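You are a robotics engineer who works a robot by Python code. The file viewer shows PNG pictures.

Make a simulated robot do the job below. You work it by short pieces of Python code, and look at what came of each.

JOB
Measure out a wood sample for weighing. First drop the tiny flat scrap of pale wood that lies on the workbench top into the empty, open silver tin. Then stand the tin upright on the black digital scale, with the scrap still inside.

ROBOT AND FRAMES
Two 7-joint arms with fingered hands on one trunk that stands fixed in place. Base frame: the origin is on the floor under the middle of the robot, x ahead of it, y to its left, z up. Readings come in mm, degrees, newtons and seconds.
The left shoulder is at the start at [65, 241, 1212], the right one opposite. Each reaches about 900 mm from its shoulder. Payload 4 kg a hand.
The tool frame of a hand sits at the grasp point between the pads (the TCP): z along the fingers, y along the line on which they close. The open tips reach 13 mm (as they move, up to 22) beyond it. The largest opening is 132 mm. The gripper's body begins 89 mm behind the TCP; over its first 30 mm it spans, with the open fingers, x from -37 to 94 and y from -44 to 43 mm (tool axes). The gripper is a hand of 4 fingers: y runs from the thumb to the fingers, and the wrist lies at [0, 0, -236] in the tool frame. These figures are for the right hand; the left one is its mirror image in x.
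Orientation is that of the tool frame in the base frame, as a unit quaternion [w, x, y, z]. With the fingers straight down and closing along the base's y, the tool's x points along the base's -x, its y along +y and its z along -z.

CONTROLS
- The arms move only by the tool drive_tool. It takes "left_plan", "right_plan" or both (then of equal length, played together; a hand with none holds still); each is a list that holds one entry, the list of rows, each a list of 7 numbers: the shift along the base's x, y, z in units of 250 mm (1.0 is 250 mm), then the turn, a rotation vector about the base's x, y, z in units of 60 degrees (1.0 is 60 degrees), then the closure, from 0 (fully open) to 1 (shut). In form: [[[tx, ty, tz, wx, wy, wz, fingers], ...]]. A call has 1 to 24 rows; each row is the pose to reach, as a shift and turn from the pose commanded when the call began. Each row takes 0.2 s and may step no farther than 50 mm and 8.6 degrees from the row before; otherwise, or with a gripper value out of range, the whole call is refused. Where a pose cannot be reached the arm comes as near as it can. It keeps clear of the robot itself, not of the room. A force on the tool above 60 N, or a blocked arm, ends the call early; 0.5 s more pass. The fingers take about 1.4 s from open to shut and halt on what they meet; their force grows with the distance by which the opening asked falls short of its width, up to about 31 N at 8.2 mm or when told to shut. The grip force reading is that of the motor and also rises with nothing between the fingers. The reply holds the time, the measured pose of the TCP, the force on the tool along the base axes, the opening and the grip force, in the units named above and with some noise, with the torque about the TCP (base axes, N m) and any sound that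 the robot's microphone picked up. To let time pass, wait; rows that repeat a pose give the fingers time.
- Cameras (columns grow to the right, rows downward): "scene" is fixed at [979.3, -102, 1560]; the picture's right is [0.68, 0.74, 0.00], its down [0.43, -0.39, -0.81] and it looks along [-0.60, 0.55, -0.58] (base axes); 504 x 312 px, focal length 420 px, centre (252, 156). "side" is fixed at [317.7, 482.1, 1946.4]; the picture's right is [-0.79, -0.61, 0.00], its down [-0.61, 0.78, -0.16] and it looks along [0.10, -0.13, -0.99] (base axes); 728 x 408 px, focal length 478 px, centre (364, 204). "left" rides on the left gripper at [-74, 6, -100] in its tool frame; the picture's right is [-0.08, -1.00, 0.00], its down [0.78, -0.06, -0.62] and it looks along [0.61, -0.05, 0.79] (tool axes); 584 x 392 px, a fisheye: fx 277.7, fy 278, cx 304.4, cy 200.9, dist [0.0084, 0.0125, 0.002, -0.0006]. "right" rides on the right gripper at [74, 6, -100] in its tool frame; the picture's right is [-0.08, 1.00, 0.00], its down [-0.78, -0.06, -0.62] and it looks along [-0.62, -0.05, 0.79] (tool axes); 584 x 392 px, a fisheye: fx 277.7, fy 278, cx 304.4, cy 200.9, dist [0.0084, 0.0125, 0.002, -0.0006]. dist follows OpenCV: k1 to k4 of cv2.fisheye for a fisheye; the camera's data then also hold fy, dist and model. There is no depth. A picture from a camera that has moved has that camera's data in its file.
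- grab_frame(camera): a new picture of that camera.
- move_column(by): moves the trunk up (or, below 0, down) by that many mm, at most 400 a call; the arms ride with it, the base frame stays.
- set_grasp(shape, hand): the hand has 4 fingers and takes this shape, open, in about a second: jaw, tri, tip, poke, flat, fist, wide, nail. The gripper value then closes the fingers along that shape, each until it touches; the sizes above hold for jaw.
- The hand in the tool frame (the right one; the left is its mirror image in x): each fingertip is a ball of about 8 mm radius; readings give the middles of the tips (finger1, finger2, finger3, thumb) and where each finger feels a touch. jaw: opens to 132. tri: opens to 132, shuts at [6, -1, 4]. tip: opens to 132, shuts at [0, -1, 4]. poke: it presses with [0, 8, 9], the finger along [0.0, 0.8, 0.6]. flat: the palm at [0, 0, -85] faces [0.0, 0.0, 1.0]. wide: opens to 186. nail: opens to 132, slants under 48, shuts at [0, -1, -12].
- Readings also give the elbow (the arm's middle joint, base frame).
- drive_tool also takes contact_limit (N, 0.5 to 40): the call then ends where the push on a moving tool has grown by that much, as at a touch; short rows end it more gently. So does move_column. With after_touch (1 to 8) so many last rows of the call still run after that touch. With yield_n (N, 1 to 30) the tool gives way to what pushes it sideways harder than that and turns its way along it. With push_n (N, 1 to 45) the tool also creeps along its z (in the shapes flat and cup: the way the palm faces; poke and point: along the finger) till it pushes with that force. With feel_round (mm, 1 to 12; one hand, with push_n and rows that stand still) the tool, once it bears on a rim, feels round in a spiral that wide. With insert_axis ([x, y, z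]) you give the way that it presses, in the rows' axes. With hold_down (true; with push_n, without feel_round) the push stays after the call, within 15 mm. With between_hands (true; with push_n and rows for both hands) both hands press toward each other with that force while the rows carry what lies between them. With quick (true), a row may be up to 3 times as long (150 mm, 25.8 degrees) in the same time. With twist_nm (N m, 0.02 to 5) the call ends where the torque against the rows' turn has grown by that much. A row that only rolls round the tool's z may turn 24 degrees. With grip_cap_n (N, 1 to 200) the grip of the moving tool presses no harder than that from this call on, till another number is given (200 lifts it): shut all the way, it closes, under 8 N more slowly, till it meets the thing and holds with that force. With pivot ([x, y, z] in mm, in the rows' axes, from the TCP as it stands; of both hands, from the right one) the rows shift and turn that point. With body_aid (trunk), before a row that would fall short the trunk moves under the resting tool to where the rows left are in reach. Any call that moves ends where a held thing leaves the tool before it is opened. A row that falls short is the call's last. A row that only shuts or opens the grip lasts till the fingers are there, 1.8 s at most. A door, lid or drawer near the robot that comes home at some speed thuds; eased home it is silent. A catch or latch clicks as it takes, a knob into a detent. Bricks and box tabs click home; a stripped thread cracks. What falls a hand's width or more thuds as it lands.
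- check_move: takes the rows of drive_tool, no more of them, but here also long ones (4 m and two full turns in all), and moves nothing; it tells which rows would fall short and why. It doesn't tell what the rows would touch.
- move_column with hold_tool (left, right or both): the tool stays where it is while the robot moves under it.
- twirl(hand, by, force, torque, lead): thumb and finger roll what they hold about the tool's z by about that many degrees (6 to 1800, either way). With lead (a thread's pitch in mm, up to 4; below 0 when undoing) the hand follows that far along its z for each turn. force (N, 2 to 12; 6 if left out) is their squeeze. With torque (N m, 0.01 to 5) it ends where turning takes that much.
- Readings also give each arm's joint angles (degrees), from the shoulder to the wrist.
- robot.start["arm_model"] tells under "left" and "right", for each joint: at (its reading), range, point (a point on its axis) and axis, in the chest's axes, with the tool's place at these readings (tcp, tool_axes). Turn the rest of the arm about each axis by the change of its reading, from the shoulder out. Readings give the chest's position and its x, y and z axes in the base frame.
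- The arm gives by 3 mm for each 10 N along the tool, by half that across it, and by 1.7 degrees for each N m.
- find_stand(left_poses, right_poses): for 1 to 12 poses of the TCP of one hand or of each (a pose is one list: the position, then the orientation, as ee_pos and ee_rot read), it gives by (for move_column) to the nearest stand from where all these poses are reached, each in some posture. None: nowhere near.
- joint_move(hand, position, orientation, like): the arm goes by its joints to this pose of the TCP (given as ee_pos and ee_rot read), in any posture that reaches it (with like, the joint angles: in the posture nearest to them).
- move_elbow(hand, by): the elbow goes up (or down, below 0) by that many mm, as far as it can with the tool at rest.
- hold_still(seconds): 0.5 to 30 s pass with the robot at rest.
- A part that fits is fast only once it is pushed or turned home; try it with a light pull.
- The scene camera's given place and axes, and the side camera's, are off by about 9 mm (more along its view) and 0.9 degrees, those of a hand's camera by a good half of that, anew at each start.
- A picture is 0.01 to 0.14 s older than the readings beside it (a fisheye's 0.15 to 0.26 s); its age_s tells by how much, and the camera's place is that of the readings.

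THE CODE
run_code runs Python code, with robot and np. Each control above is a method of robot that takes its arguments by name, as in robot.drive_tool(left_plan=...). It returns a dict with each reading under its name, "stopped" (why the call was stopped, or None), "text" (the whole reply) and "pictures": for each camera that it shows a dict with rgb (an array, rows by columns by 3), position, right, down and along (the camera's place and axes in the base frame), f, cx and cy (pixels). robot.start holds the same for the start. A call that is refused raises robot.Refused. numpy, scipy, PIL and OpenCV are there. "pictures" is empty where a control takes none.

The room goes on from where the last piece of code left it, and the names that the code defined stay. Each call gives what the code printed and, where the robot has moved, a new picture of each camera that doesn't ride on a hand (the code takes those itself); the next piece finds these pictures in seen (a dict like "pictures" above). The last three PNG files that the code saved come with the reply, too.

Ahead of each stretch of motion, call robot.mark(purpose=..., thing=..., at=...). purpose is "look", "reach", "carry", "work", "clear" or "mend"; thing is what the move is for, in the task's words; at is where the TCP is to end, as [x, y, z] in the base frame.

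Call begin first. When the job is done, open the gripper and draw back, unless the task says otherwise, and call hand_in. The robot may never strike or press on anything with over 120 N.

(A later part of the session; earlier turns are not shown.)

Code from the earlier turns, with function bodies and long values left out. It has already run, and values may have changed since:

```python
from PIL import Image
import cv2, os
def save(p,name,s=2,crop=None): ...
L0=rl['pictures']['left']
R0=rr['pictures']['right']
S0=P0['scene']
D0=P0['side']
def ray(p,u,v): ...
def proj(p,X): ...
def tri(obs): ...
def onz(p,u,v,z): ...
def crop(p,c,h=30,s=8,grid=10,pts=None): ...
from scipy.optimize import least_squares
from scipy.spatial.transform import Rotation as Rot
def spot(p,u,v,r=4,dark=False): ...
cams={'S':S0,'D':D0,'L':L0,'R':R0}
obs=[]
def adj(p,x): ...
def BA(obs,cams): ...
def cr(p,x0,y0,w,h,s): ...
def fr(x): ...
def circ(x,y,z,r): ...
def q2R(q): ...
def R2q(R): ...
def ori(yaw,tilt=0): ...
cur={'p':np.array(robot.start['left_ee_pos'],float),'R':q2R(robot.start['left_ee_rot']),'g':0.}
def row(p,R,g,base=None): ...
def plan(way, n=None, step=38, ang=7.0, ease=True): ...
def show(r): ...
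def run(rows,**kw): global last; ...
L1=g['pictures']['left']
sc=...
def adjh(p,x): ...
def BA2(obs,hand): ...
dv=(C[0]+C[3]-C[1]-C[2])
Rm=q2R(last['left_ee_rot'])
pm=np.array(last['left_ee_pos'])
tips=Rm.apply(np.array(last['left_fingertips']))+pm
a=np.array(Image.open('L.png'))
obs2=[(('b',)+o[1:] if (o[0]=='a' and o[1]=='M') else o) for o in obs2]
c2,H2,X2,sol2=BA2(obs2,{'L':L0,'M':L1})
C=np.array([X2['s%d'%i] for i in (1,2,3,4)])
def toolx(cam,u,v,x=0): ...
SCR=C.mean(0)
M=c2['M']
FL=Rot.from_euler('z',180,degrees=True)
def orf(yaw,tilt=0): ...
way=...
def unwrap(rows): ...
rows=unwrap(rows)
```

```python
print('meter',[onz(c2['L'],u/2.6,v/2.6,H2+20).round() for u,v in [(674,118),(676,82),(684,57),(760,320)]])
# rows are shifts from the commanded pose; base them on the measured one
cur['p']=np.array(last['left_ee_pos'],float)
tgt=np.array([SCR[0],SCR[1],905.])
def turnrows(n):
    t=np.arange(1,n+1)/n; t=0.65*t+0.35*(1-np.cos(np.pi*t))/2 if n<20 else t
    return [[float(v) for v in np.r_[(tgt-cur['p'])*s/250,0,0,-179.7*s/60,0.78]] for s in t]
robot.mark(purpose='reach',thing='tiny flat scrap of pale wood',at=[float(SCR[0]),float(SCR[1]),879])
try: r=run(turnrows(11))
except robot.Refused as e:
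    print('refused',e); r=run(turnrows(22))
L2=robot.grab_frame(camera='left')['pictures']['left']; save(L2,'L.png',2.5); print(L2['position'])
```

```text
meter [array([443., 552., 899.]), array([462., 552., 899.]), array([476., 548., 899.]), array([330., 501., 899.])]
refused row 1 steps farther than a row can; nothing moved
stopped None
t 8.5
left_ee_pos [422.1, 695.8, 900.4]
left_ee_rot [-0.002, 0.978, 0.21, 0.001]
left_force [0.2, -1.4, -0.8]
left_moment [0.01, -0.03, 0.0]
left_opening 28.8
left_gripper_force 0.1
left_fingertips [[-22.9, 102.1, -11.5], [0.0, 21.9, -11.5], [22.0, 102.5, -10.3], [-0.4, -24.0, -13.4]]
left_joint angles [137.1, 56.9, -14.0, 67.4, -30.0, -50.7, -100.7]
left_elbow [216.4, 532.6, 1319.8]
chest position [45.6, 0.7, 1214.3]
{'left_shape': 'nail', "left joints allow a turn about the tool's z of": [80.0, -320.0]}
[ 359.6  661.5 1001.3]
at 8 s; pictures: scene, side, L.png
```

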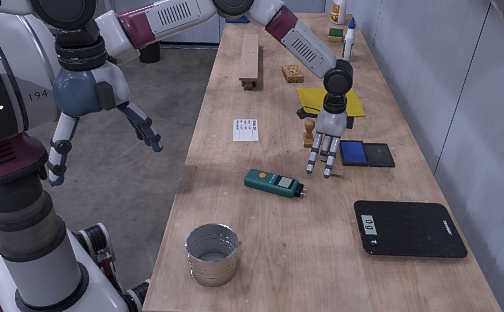

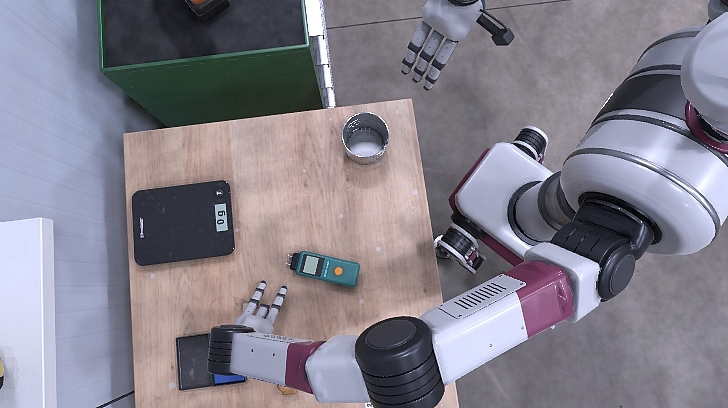

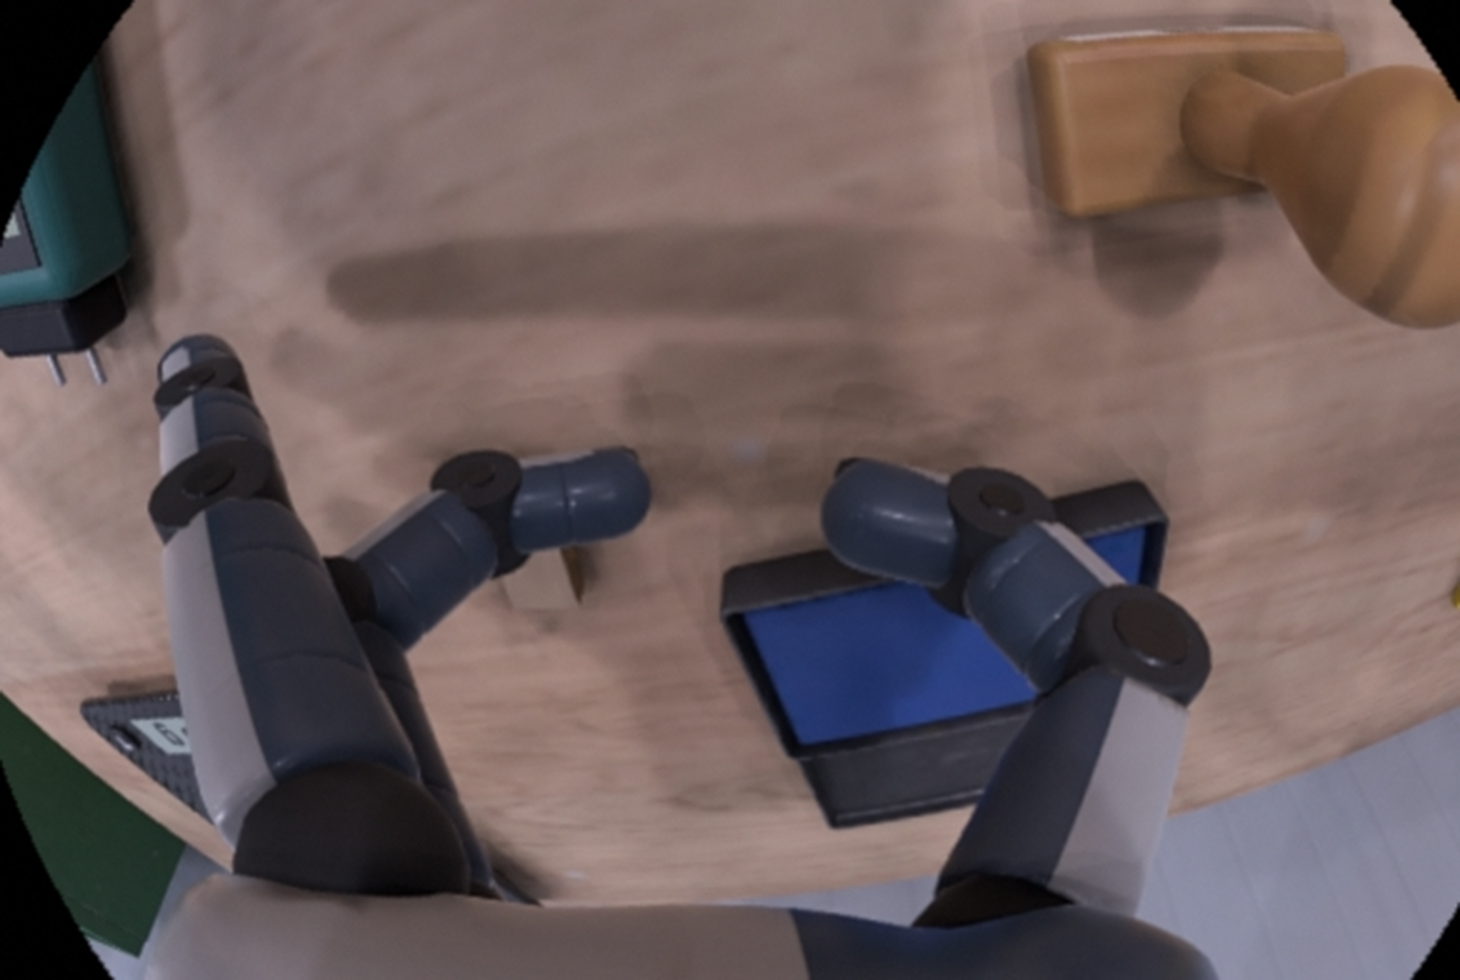

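```python
print(last['text'])
S2=seen['scene']; D2=seen['side']
L2=robot.grab_frame(camera='left')['pictures']['left']
Image.fromarray(np.hstack([crop(S0,(335,160),62,6),crop(S2,(335,160),62,6)])).save('a.png')
Image.fromarray(np.hstack([crop(D0,(250,330),78,5),crop(D2,(250,330),78,5)])).save('b.png')
Image.fromarray(crop(L2,(240,215),70,7)).save('c.png')
```

```text
t: 8.5
left_ee_pos: [422.1, 695.8, 900.4]
left_ee_rot: [-0.002, 0.978, 0.21, 0.001]
left_force: [0.2, -1.4, -0.8]
left_moment: [0.01, -0.03, 0.0]
left_opening: 28.8
left_gripper_force: 0.1
left_shape: nail
left_fingertips: [[-22.9, 102.1, -11.5], [0.0, 21.9, -11.5], [22.0, 102.5, -10.3], [-0.4, -24.0, -13.4]]
left_joint angles: [137.1, 56.9, -14.0, 67.4, -30.0, -50.7, -100.7]
left_elbow: [216.4, 532.6, 1319.8]
right_ee_pos: [453.2, 83.2, 1204.2]
right_ee_rot: [0.0, 0.0, 1.0, 0.0]
right_force: [-0.8, -0.4, -0.3]
right_moment: [0.01, 0.01, 0.01]
right_opening: 131.7
right_gripper_force: 0.1
right_shape: jaw
right_fingertips: [[22.6, 74.1, 4.6], [0.7, 73.4, 5.1], [-22.4, 74.5, 5.3], [0.4, -74.9, 3.6]]
right_joint angles: [148.6, -6.6, 55.6, 77.3, -25.2, -77.7, -32.5]
right_elbow: [272.9, -178.5, 1478.8]
left joints allow a turn about the tool's z of: [80.0, -320.0]
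trunk travel left (down, up): [-225.0, 126.0]
chest position: [45.6, 0.7, 1214.3]
chest axes: [[0.9983, 0.0, -0.059], [0.0, 1.0, 0.0], [0.059, 0.0, 0.9983]]
at 8 s; pictures: a.png, b.png, c.png
```

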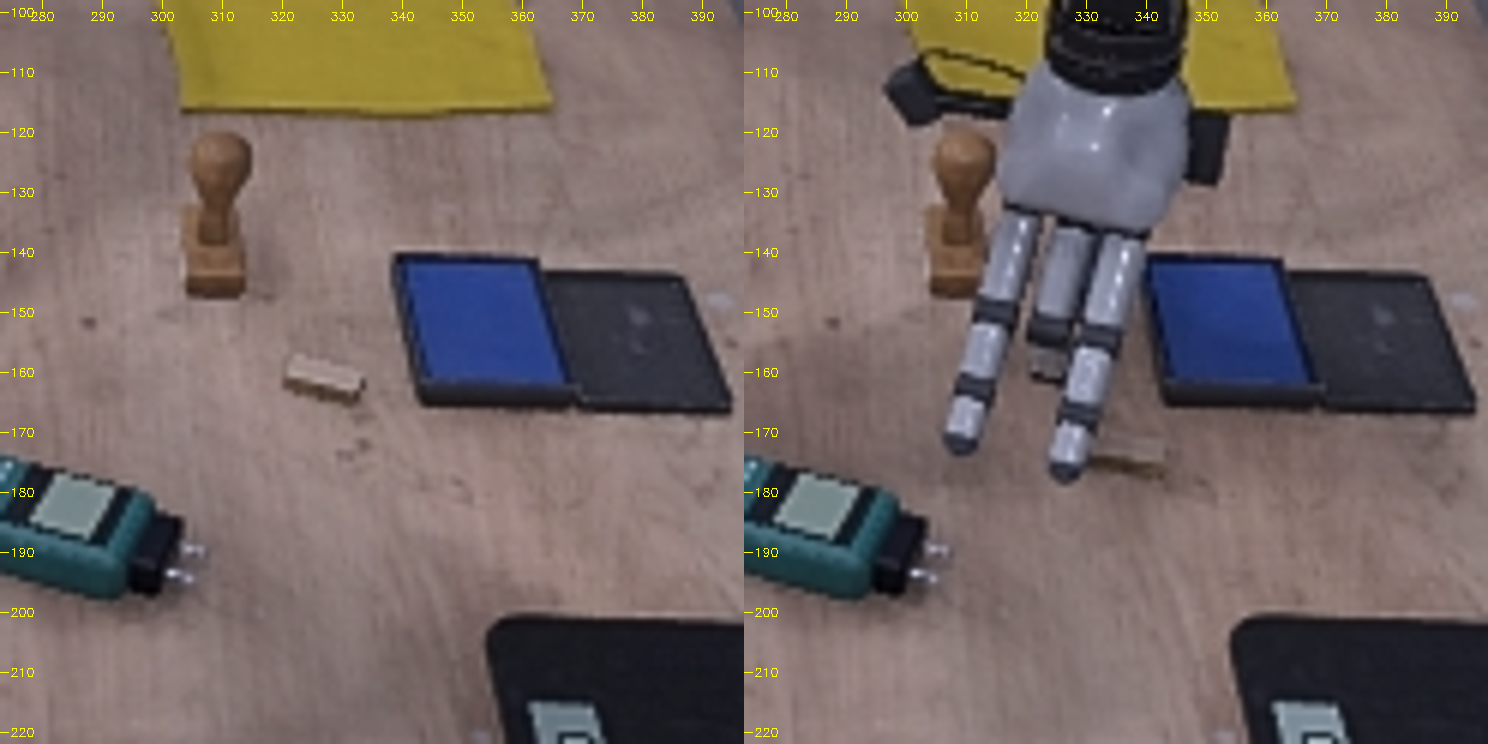

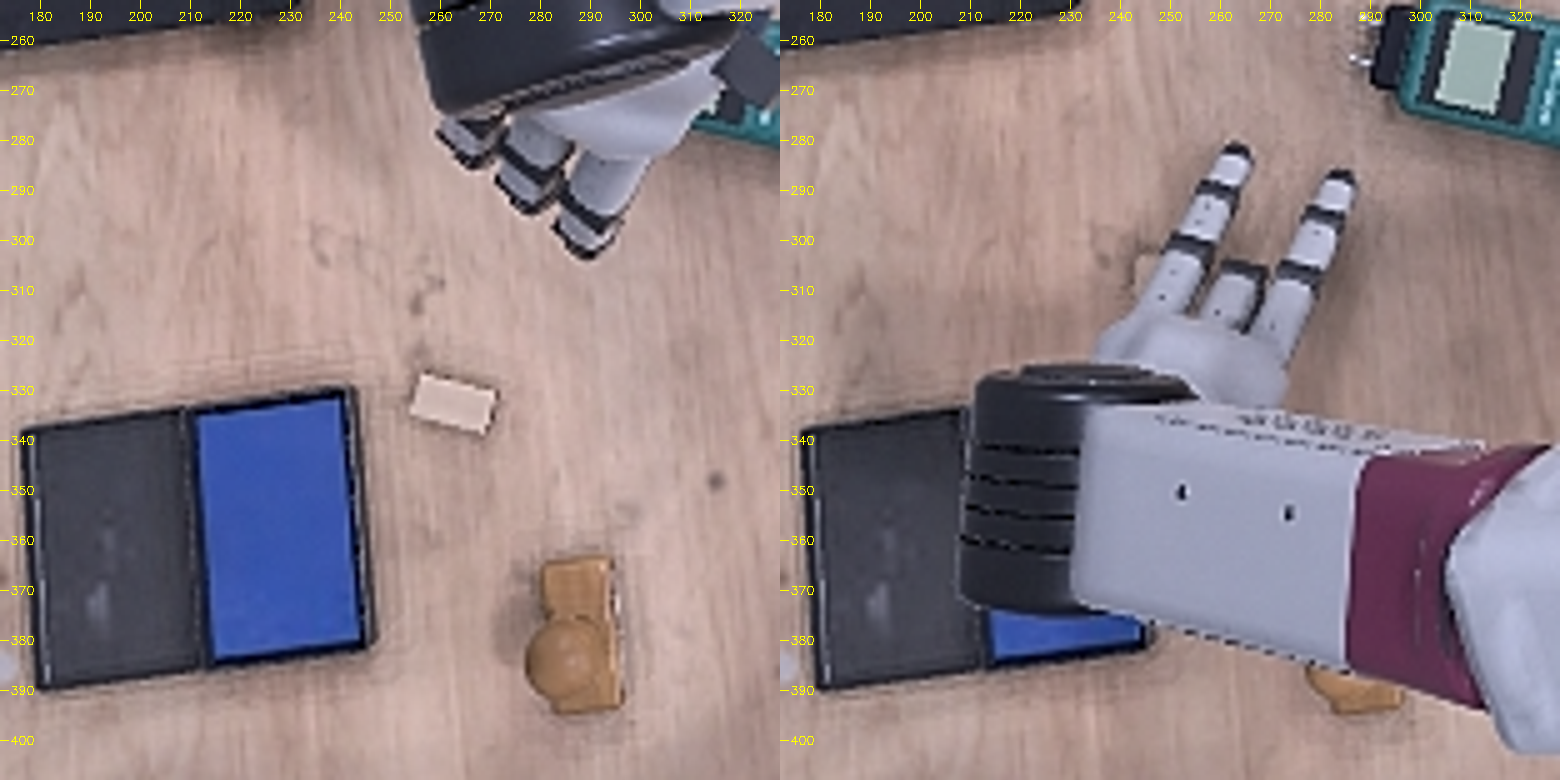

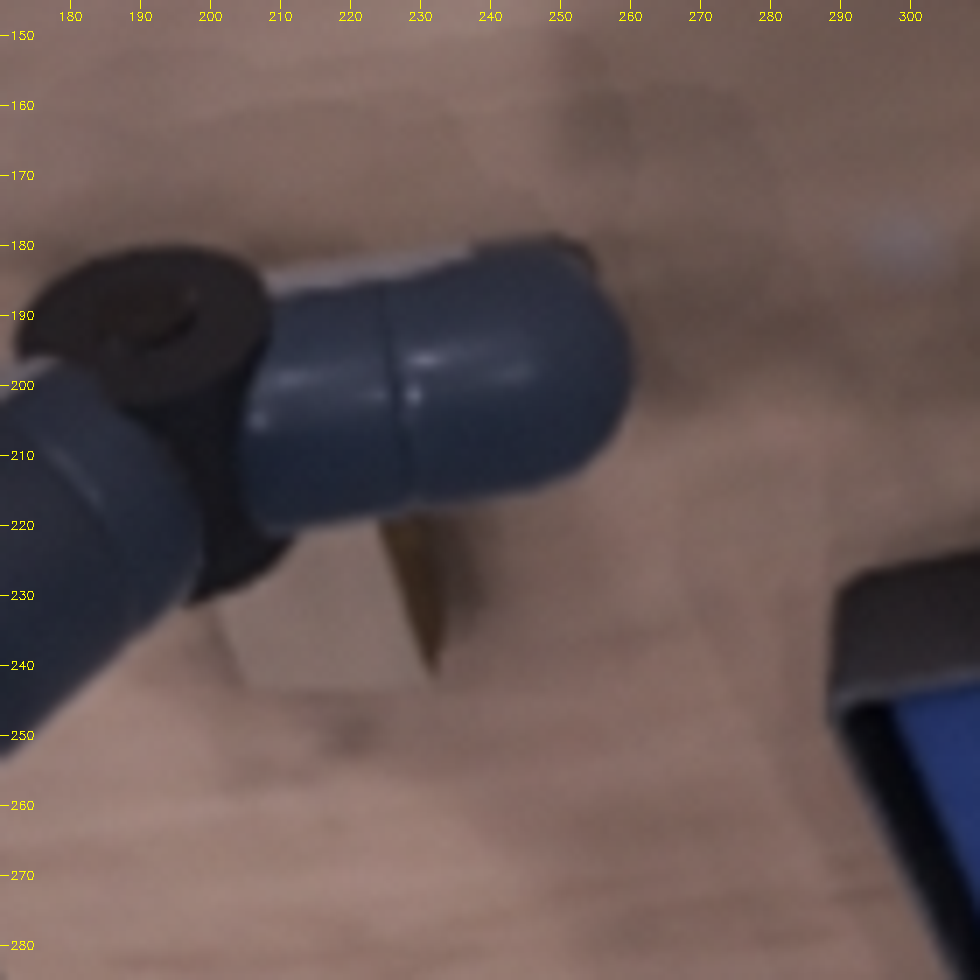

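```python
Lm=adjh(L2,sol2[18:24])
for q in [(1317,528),(575,875),(550,625),(746,449),(690,800)]:
    X=onz(Lm,q[0]/2.5,q[1]/2.5,H2); print(q,X.round(),'M',(proj(M,X)[0]*2.5).round(),'L',(proj(c2['L'],X)[0]*2.6).round(),'D',proj(c2['D'],X)[0].round(1))
for q in [(205.3,243),(231.5,243.3),(224.3,220),(201,231)]: print('scrap',onz(Lm,*q,H2+8).round(1))
print('pad',[onz(Lm,u/2.5,v/2.5,H2+12).round() for u,v in [(724,612),(1165,520),(795,755)]])
Image.fromarray(np.hstack([crop(L1,(295,55),30,8),crop(L1,(160,108),30,8),crop(L1,(85,100),30,8)])).save('a.png')
Image.fromarray(np.hstack([crop(L2,(297,238),30,8),crop(L2,(458,205),30,8),crop(L2,(525,210),30,8)])).save('b.png')
Image.fromarray(np.hstack([crop(S2,(337,173),15,16),crop(D2,(248,306),15,16),crop(L1,(385,30),30,8)])).save('c.png')
```

```text
(1317, 528) [374. 867. 879.] M [214. 235.] L [231. 251.] D [229.3 413.7]
(575, 875) [703. 744. 879.] M [1117. -565.] L [ 353. -300.] D [151.7 270.9]
(550, 625) [513. 681. 879.] M [978.  56.] L [452.  -1.] D [236.1 301.2]
(746, 449) [435. 702. 879.] M [758. 259.] L [426. 137.] D [257.5 331.6]
(690, 800) [589. 758. 879.] M [ 860. -341.] L [ 327. -109.] D [186.5 308.2]
scrap [501.9 668.9 887. ]
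scrap [492.9 684.5 887. ]
scrap [475.6 674.2 887. ]
scrap [492.3 663.5 887. ]
pad [array([472., 716., 891.]), array([396., 796., 891.]), array([522., 765., 891.])]
at 8 s; pictures: a.png, b.png, c.png
```

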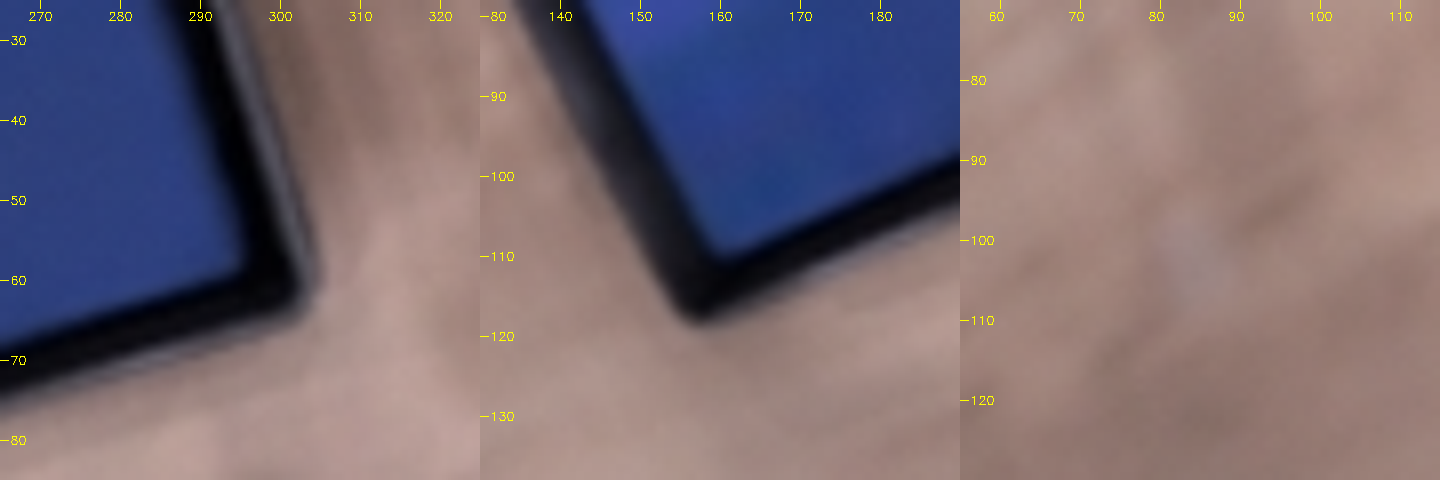

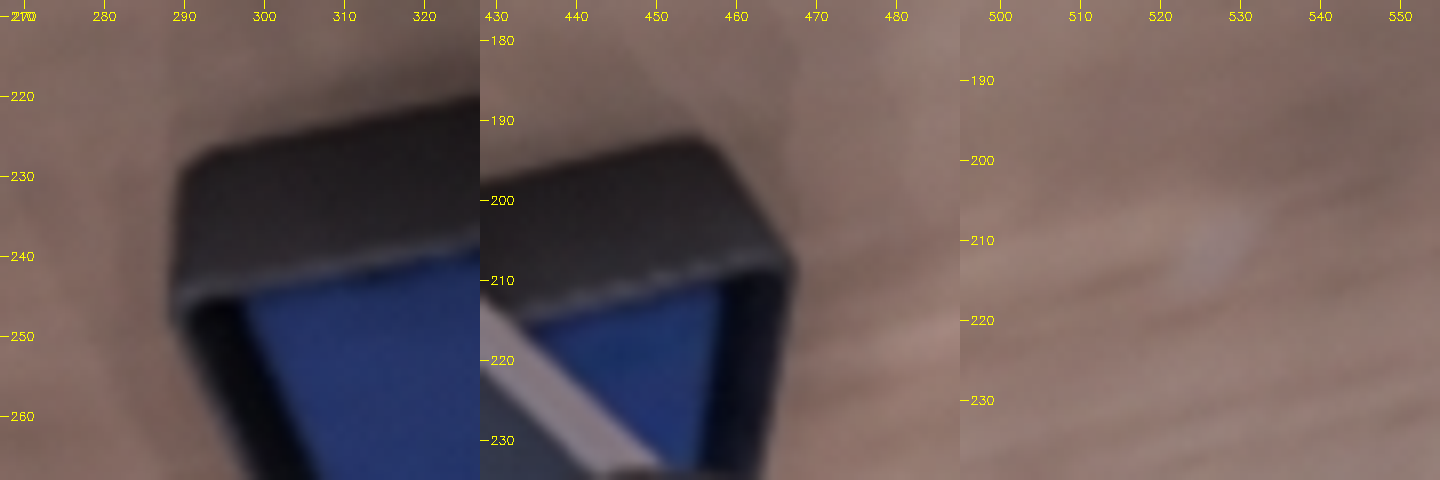

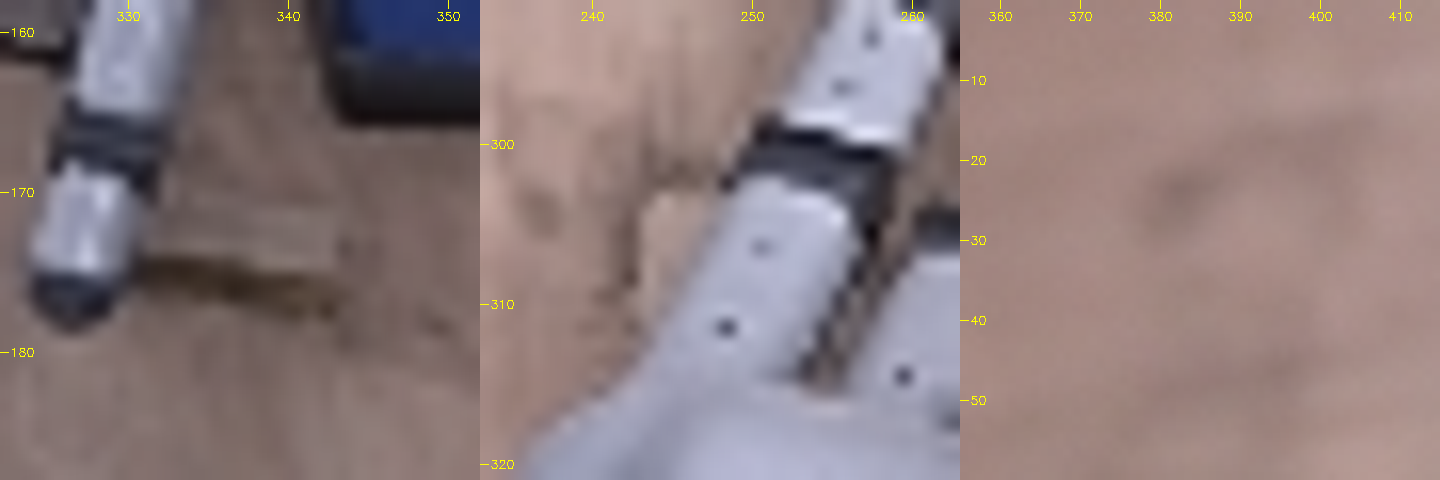

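```python
obs3=list(obs2)
obs3+=[('p','M',(84.5,102.5),True),('p','N',(526.5,211),True),('j','N',(230,350),True),
('q','M',(382.5,24.5),True),('q','N',(219.5,250),True),('q','D',(236.7,303.8),True),
('pc1','M',(303,63.5),False),('pc1','N',(288.8,245.5),False),('pc1','D',(243,329.7),False),('pc1','L',(396/2.6,93/2.6),False),
('pc2','M',(157,118),False),('pc2','N',(467,208),False),('pc2','D',(247,381.5),False),('pc2','L',(300/2.6,226/2.6),False),('pc2','S',(338.3,140.3),False),
('t1','N',(205.3,243),False),('t1','S',(343,175),False),('t1','D',(243.4,303),False),('t2','N',(231.5,243.3),False),('t2','S',(343,171.3),False)]
c3,H3,X3,sol3=BA2(obs3,{'L':L0,'M':L1,'N':L2})
for k in ['pc1','pc2','t1','t2','s1','s2','s3','s4']: print(k,X3[k].round(1))
N=c3['N']; zt=np.mean([X3[k][2] for k in ['s1','s2','s3','s4']]); print(zt)
pts=[onz(N,*q,zt) for q in [(205.3,243),(231.5,243.3),(224.3,220),(201,231)]]; print(np.round(pts,1))
d1=pts[1]-pts[2]; d0=pts[1]-pts[0]; print(np.degrees(np.arctan2(d1[1],d1[0])),np.degrees(np.arctan2(d0[1],d0[0]))-90,np.linalg.norm(d0))
print([onz(c3['S'],*q,zt).round(1) for q in [(343,175),(331,174),(343,171.3)]])
Rm=q2R(last['left_ee_rot']); pm=np.array(last['left_ee_pos'])
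for q in [(650,492),(822,512),(636,455),(840,465)]: print(toolx(N,q[0]/2.5,q[1]/2.5))
```

```text
h 879.9870251140921 3.0299146581633605
[[-2.87 -4.92  7.57  0.76  0.12 -0.26]
 [ 1.06  1.71 -0.22 -0.22  0.11 -0.49]
 [ 3.33  0.49 -7.65 -0.37 -0.24  0.43]
 [ 3.91  1.14 -3.25 -0.38  0.19  0.17]
 [-0.47  0.4   0.23 -0.02 -0.03 -0.04]
 [ 0.54 -0.41  0.72 -0.07 -0.   -0.21]
 [-0.33  0.04 -0.61 -0.03 -0.05  0.52]]
pc1 D [-1.1  0. ]
pc1 L [-2.9  1.1]
pc2 D [-1.1 -0.3]
pc2 L [-0.1  1. ]
pc1 [464.6 714.9 895.8]
pc2 [390.8 790.1 896.7]
t1 [498.1 671.1 888.1]
t2 [487.6 686.1 889.3]
s1 [444.9 692.9 890.1]
s2 [415.1 679.4 890.3]
s3 [407.6 695.  889.7]
s4 [437.9 708.7 890. ]
890.0304407934866
[[495.6 671.  890. ]
 [486.8 686.1 890. ]
 [470.1 675.9 890. ]
 [486.4 665.7 890. ]]
31.29549615629175 30.377555438273532 17.48782866566467
[array([498.1, 670.8, 890. ]), array([474. , 650.6, 890. ]), array([488.2, 683.9, 890. ])]
[  0.   13.8 -11.4]
[  0.  -15.3 -13.8]
[ 0.  17.7 -0.8]
[  0.  -19.7   0.4]
at 8 s; pictures: none, as the robot has not moved
```

```python
cur['p']=np.array([423.7,695.0,900.5]); cur['R']=orf(24.3)
print(np.degrees((q2R(last['left_ee_rot'])*cur['R'].inv()).as_rotvec()).round(2))
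for q in [(1000,500),(1147,637)]: print('thumb knuckle',toolx(N,q[0]/2.5,q[1]/2.5,-11))
robot.mark(purpose='mend',thing='tiny flat scrap of pale wood',at=[475,667,880])
rows=plan([([448,681,913],orf(28),0.78),([475,667.3,903],orf(31),0.78)],n=8)
print(robot.check_move(left_plan=[rows])['text'])
r=run(rows)
L3=robot.grab_frame(camera='left')['pictures']['left']; save(L3,'L.png',2.5); print(L3['position'])
```

```text
[ 0.25 -0.06 -0.06]
thumb knuckle [-11.  -41.7 -21.6]
thumb knuckle [-11.  -56.5 -49.9]
every row is in reach
left fingertips at the last pose, as now bent (base frame): [[508.0, 568.0, 914.0], [486.0, 648.0, 914.0], [547.0, 592.0, 914.0], [463.0, 688.0, 916.0]]
stopped None
t 10.5
left_ee_pos [474.3, 667.4, 904.7]
left_ee_rot [0.001, 0.964, 0.268, -0.001]
left_force [0.3, 0.3, 0.4]
left_moment [-0.02, 0.0, -0.01]
left_opening 28.8
left_gripper_force 0.0
left_fingertips [[-22.9, 102.1, -11.5], [0.0, 21.9, -11.5], [22.0, 102.5, -10.3], [-0.4, -24.0, -13.4]]
left_joint angles [128.7, 51.0, -7.9, 62.8, -24.8, -52.6, -91.8]
left_elbow [256.5, 509.8, 1312.2]
chest position [45.8, 0.8, 1214.3]
{'left_shape': 'nail', "left joints allow a turn about the tool's z of": [90.0, -300.0]}
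[ 414.5  624.4 1005.2]
at 10 s; pictures: scene, side, L.png
```

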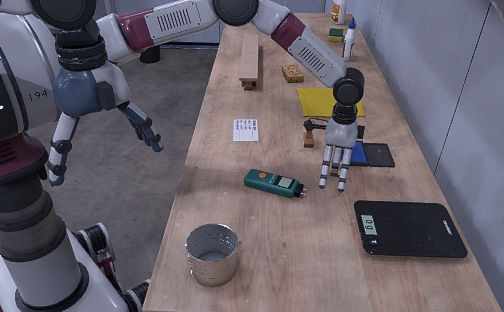

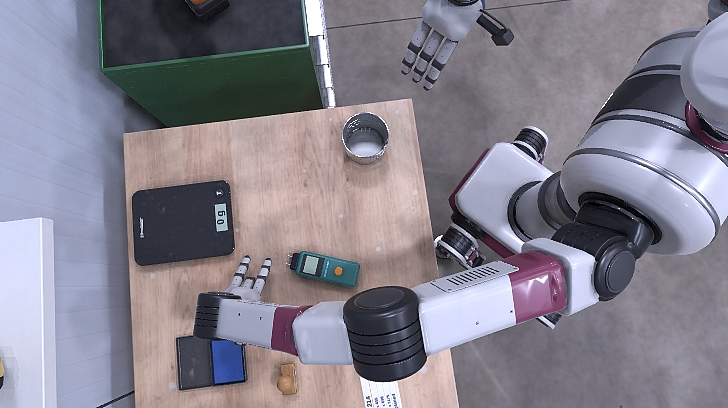

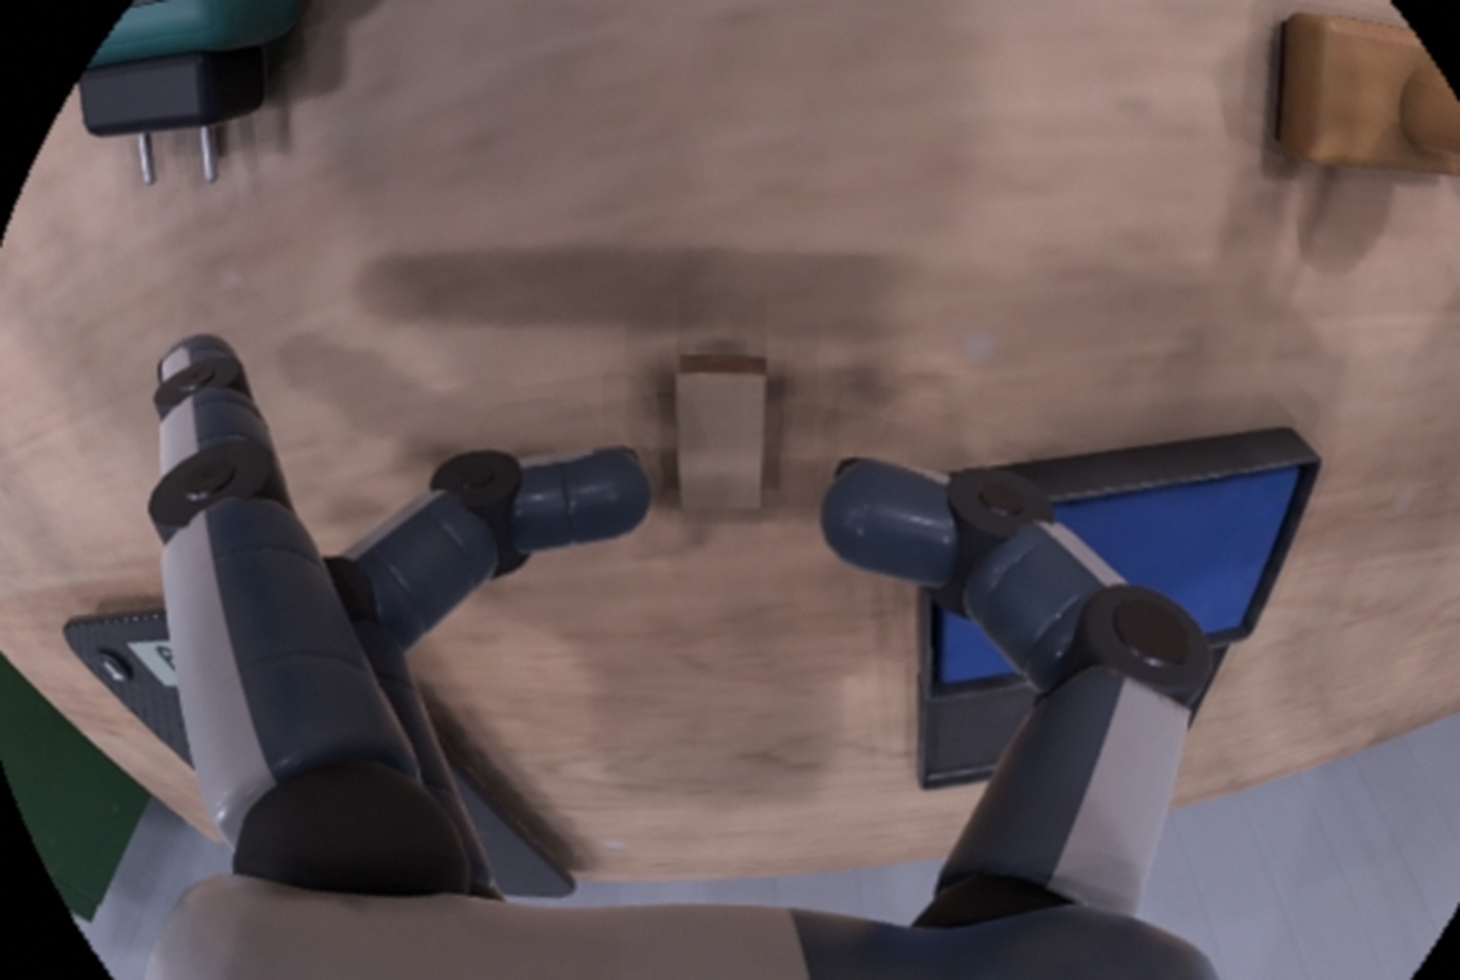

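```python
O=adjh(L3,sol3[18:24]); Rm=q2R(last['left_ee_rot']); pm=np.array(last['left_ee_pos'])
Q=np.array([onz(O,u/2.5,v/2.5,zt) for u,v in [(677,372),(766,374),(761,508),(682,507)]])
print(Q.round(1)); T=Rm.inv().apply(Q-pm); print(T.round(1),T.mean(0).round(1))
print('size',np.linalg.norm(Q-np.roll(Q,1,0),axis=1).round(1))
print('pad corner',Rm.inv().apply(X3['pc1']-pm).round(1),Rm.inv().apply(onz(O,1319/2.5,459/2.5,896)-pm).round(1),Rm.inv().apply(X3['pc2']-pm).round(1))
for q in [(650,492),(822,512),(636,455),(840,465)]: print(toolx(O,q[0]/2.5,q[1]/2.5))
```

```text
[[470.7 650.3 890. ]
 [461.3 664.6 890. ]
 [488.6 683.  890. ]
 [498.4 668.7 890. ]]
[[-11.9  12.8  14.7]
 [-12.6  -4.3  14.7]
 [ 20.3  -6.   14.6]
 [ 21.3  11.4  14.6]] [ 4.3  3.5 14.7]
size [33.2 17.1 33.  17.4]
pad corner [ 16.3 -45.7   8.8] [ -10.2 -142.6    8.5] [  -8.2 -148.2    7.8]
[ 0.  15.3 -7.9]
[  0.  -14.8 -10.7]
[ 0.  19.3  3.1]
[  0.  -19.4   3.9]
at 10 s; pictures: none, as the robot has not moved
```

```python
sh=Rm.apply([0.8,3.4,0]); p=cur['p']+sh
robot.mark(purpose='reach',thing='tiny flat scrap of pale wood',at=[float(p[0]),float(p[1]),880])
rows=plan([([p[0],p[1],895],orf(33.5),0.78),([p[0],p[1],886],orf(33.5),0.78)],n=4)
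r=run(rows,contact_limit=4)
if not r['stopped']:
    r=run([[0,0,0,0,0,0,0.78]]*4,push_n=3)
print(r['text'])
L4=robot.grab_frame(camera='left')['pictures']['left']; save(L4,'L.png',2.5); print(L4['position'])
```

```text
stopped None
t 11.7
left_ee_pos [478.1, 665.6, 886.6]
left_ee_rot [0.001, 0.957, 0.289, 0.0]
left_force [-1.0, 0.2, 0.3]
left_moment [0.0, 0.0, -0.01]
left_opening 28.8
left_gripper_force 0.2
left_fingertips [[-22.9, 102.1, -11.5], [0.0, 21.9, -11.5], [22.0, 102.5, -10.3], [-0.4, -24.0, -13.4]]
left_joint angles [124.9, 50.8, -6.3, 61.4, -23.4, -51.4, -90.0]
left_elbow [263.3, 507.8, 1300.1]
chest position [45.7, 0.8, 1214.3]
{'left_shape': 'nail', "left joints allow a turn about the tool's z of": [90.0, -300.0]}
stopped None
t 12.9
left_ee_pos [476.6, 663.9, 882.5]
left_ee_rot [0.001, 0.957, 0.289, 0.0]
left_force [0.3, -1.2, 0.0]
left_moment [-0.03, 0.01, 0.0]
left_opening 28.8
left_gripper_force 0.0
left_fingertips [[-22.9, 102.1, -11.5], [0.0, 21.9, -11.5], [22.0, 102.5, -10.3], [-0.4, -24.0, -13.4]]
left_joint angles [124.3, 50.9, -6.0, 61.4, -23.3, -51.0, -90.1]
left_elbow [265.2, 507.5, 1299.2]
chest position [45.6, 0.7, 1214.3]
{'left_mean force': [0.03, -0.14, 0.11], 'left_shape': 'nail', "left joints allow a turn about the tool's z of": [90.0, -300.0]}
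t: 12.9
left_ee_pos: [476.6, 663.9, 882.5]
left_ee_rot: [0.001, 0.957, 0.289, 0.0]
left_force: [0.3, -1.2, 0.0]
left_mean force: [0.03, -0.14, 0.11]
left_moment: [-0.03, 0.01, 0.0]
left_opening: 28.8
left_gripper_force: 0.0
left_shape: nail
left_fingertips: [[-22.9, 102.1, -11.5], [0.0, 21.9, -11.5], [22.0, 102.5, -10.3], [-0.4, -24.0, -13.4]]
left_joint angles: [124.3, 50.9, -6.0, 61.4, -23.3, -51.0, -90.1]
left_elbow: [265.2, 507.5, 1299.2]
right_ee_pos: [453.1, 83.2, 1204.2]
right_ee_rot: [0.0, 0.0, 1.0, -0.001]
right_force: [0.4, -0.2, 0.1]
right_mean force: [-0.24, -0.09, -0.05]
right_moment: [0.02, 0.0, 0.03]
right_opening: 131.7
right_gripper_force: 0.0
right_shape: jaw
right_fingertips: [[22.6, 74.1, 4.6], [0.7, 73.4, 5.1], [-22.4, 74.5, 5.3], [0.4, -74.9, 3.6]]
right_joint angles: [148.6, -6.6, 55.6, 77.3, -25.2, -77.7, -32.5]
right_elbow: [272.9, -178.5, 1478.8]
left joints allow a turn about the tool's z of: [90.0, -300.0]
trunk travel left (down, up): [-225.0, 126.0]
chest position: [45.6, 0.7, 1214.3]
chest axes: [[0.9983, 0.0, -0.0589], [0.0, 1.0, 0.0], [0.0589, 0.0, 0.9983]]
[420.5 620.2 983.6]
at 13 s; pictures: scene, side, L.png
```

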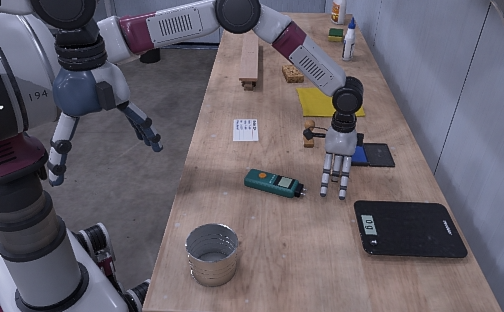

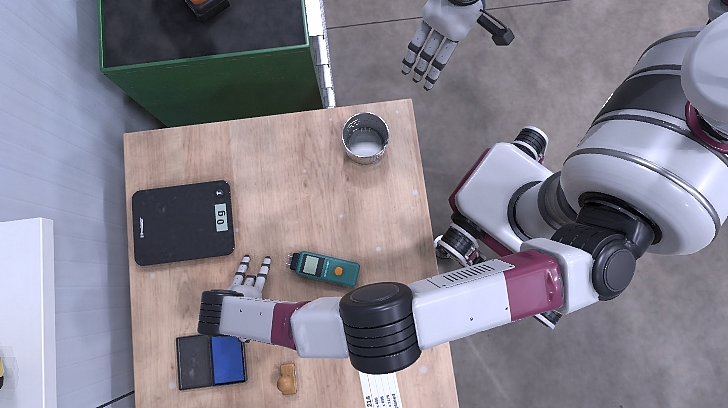

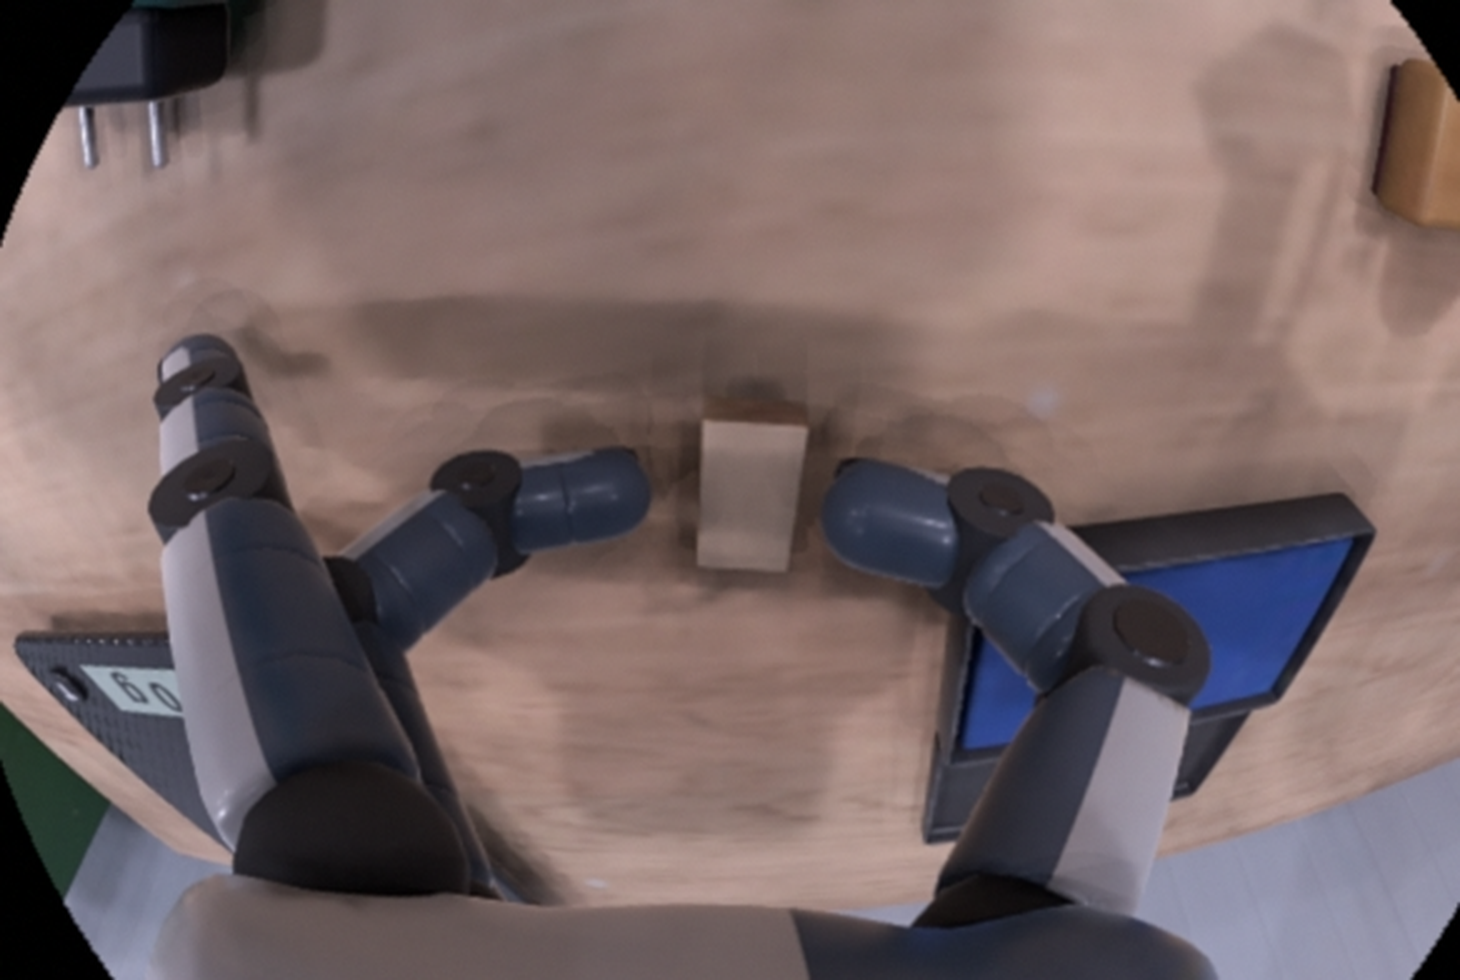

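```python
r=run([[0,0,0,0,0,0,0.78]]*8,push_n=3)
print(r['text'][:700])
L5=robot.grab_frame(camera='left')['pictures']['left']; save(L5,'L.png',2.5); print(L5['position'])
```

```text
stopped None
t 14.8
left_ee_pos [477.5, 665.2, 877.2]
left_ee_rot [0.001, 0.957, 0.289, 0.001]
left_force [1.0, -0.3, 3.7]
left_moment [0.04, -0.03, 0.02]
left_opening 29.0
left_gripper_force 0.2
left_fingertips [[-22.9, 102.1, -11.5], [0.0, 21.9, -11.5], [22.0, 102.5, -10.3], [-0.4, -24.0, -13.4]]
left_joint angles [123.3, 51.0, -5.4, 61.1, -23.1, -50.5, -90.2]
left_elbow [267.2, 509.9, 1291.0]
chest position [45.4, 0.4, 1214.3]
{'left_mean force': [0.07, -0.13, 1.09], 'left_shape': 'nail', 'left_touch': [None, [0.4, 18.9, -2.5], None, [0.0, -23.7, -3.1]], "left joints allow a turn about the tool's z of": [90.0, -300.0]}
t: 14.8
left_ee_pos: [477.5, 665.2, 877.2]
left_ee_rot: [0.001, 0.957, 0.289, 0.001]
left_force: [1.0, -0.3, 3.7]
left_mean force: [0.07, -0.13, 1.09]
left_moment: [0.04, -0.03, 0.02]
left_opening: 29.0
left_gripper_force: 0.2
left_shape: nail
left_fingertips: [[-22.9, 102.1, -11.5], [0.0, 21.9, -11.5], [22.0, 102.5, -10.3], [-0.4, -24.0, -13.4]]
left_touch: [-, [0.4, 18.9, -2.5], -, [0.0, -23.7, -3.1]]
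left_joint angles: [123.3, 51.0, -5.4, 61.1, -23.1, -50.5, -90.2]
left_elbow: [267.2, 509.9, 1291.0]
right_ee_pos: [453.0, 83.0, 1204.2]
right_ee_rot: [0.0, 0.0, 1.0, 0.0]
right_force: [-0.7, -0.5, 0.5]
right_mean force: [-0.1, -0.04, -0.07]
right_moment: [0.0, 0.01, 0.01]
right_opening: 131.
[420.1 618.5 979. ]
at 15 s; pictures: scene, side, L.png
```

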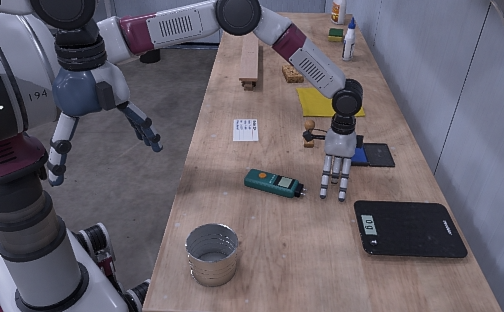

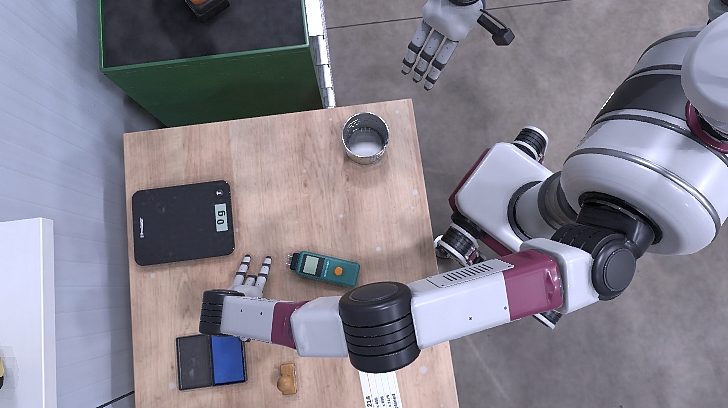

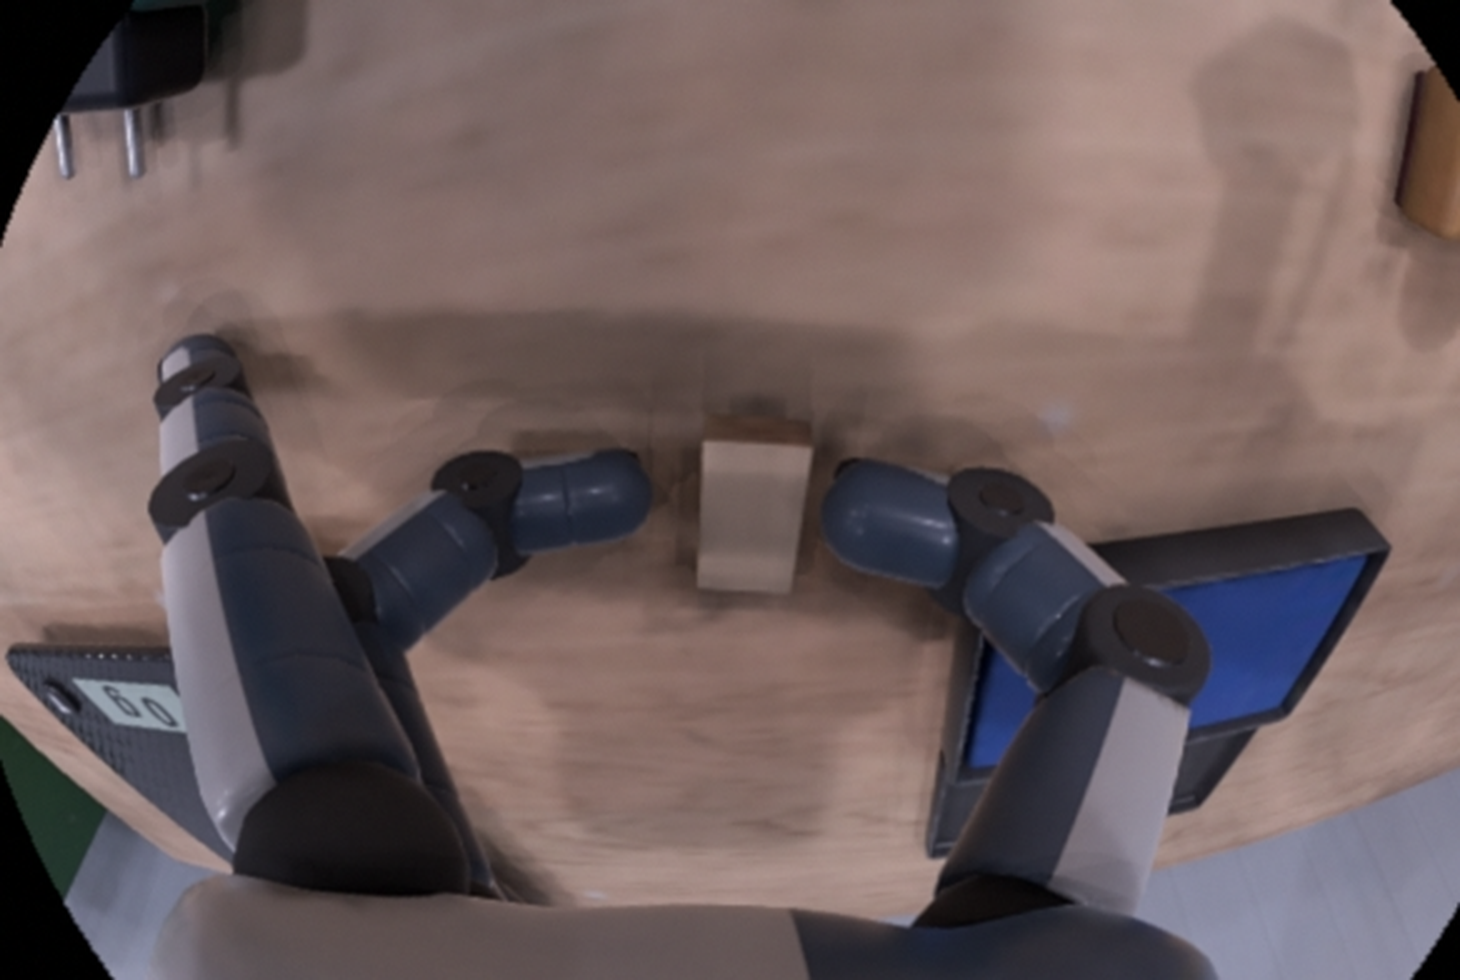

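```python
r=run([[0,0,0,0,0,0,1.0]]*3,push_n=3,grip_cap_n=5)
L6=robot.grab_frame(camera='left')['pictures']['left']; save(L6,'L.png',2.5); print(L6['position'])
```

```text
stopped None
t 15.9
left_ee_pos [477.5, 665.2, 877.3]
left_ee_rot [0.001, 0.957, 0.289, 0.001]
left_force [-0.1, 0.0, 2.0]
left_moment [-0.03, 0.04, -0.01]
left_opening 14.9
left_gripper_force 4.8
left_fingertips [[-22.9, 102.1, -11.5], [-0.6, 13.7, -11.3], [22.0, 102.5, -10.3], [-0.3, -18.7, -12.7]]
left_joint angles [123.3, 51.0, -5.4, 61.1, -23.1, -50.5, -90.2]
left_elbow [267.2, 509.9, 1291.0]
chest position [45.4, 0.4, 1214.3]
{'left_mean force': [-0.17, -0.19, 2.95], 'left_shape': 'nail', 'left_touch': [None, [-0.8, 9.9, -8.8], None, [-0.7, -11.6, -9.4]], "left joints allow a turn about the tool's z of": [90.0, -300.0]}
[420.1 618.4 979.1]
at 16 s; pictures: scene, side, L.png
```

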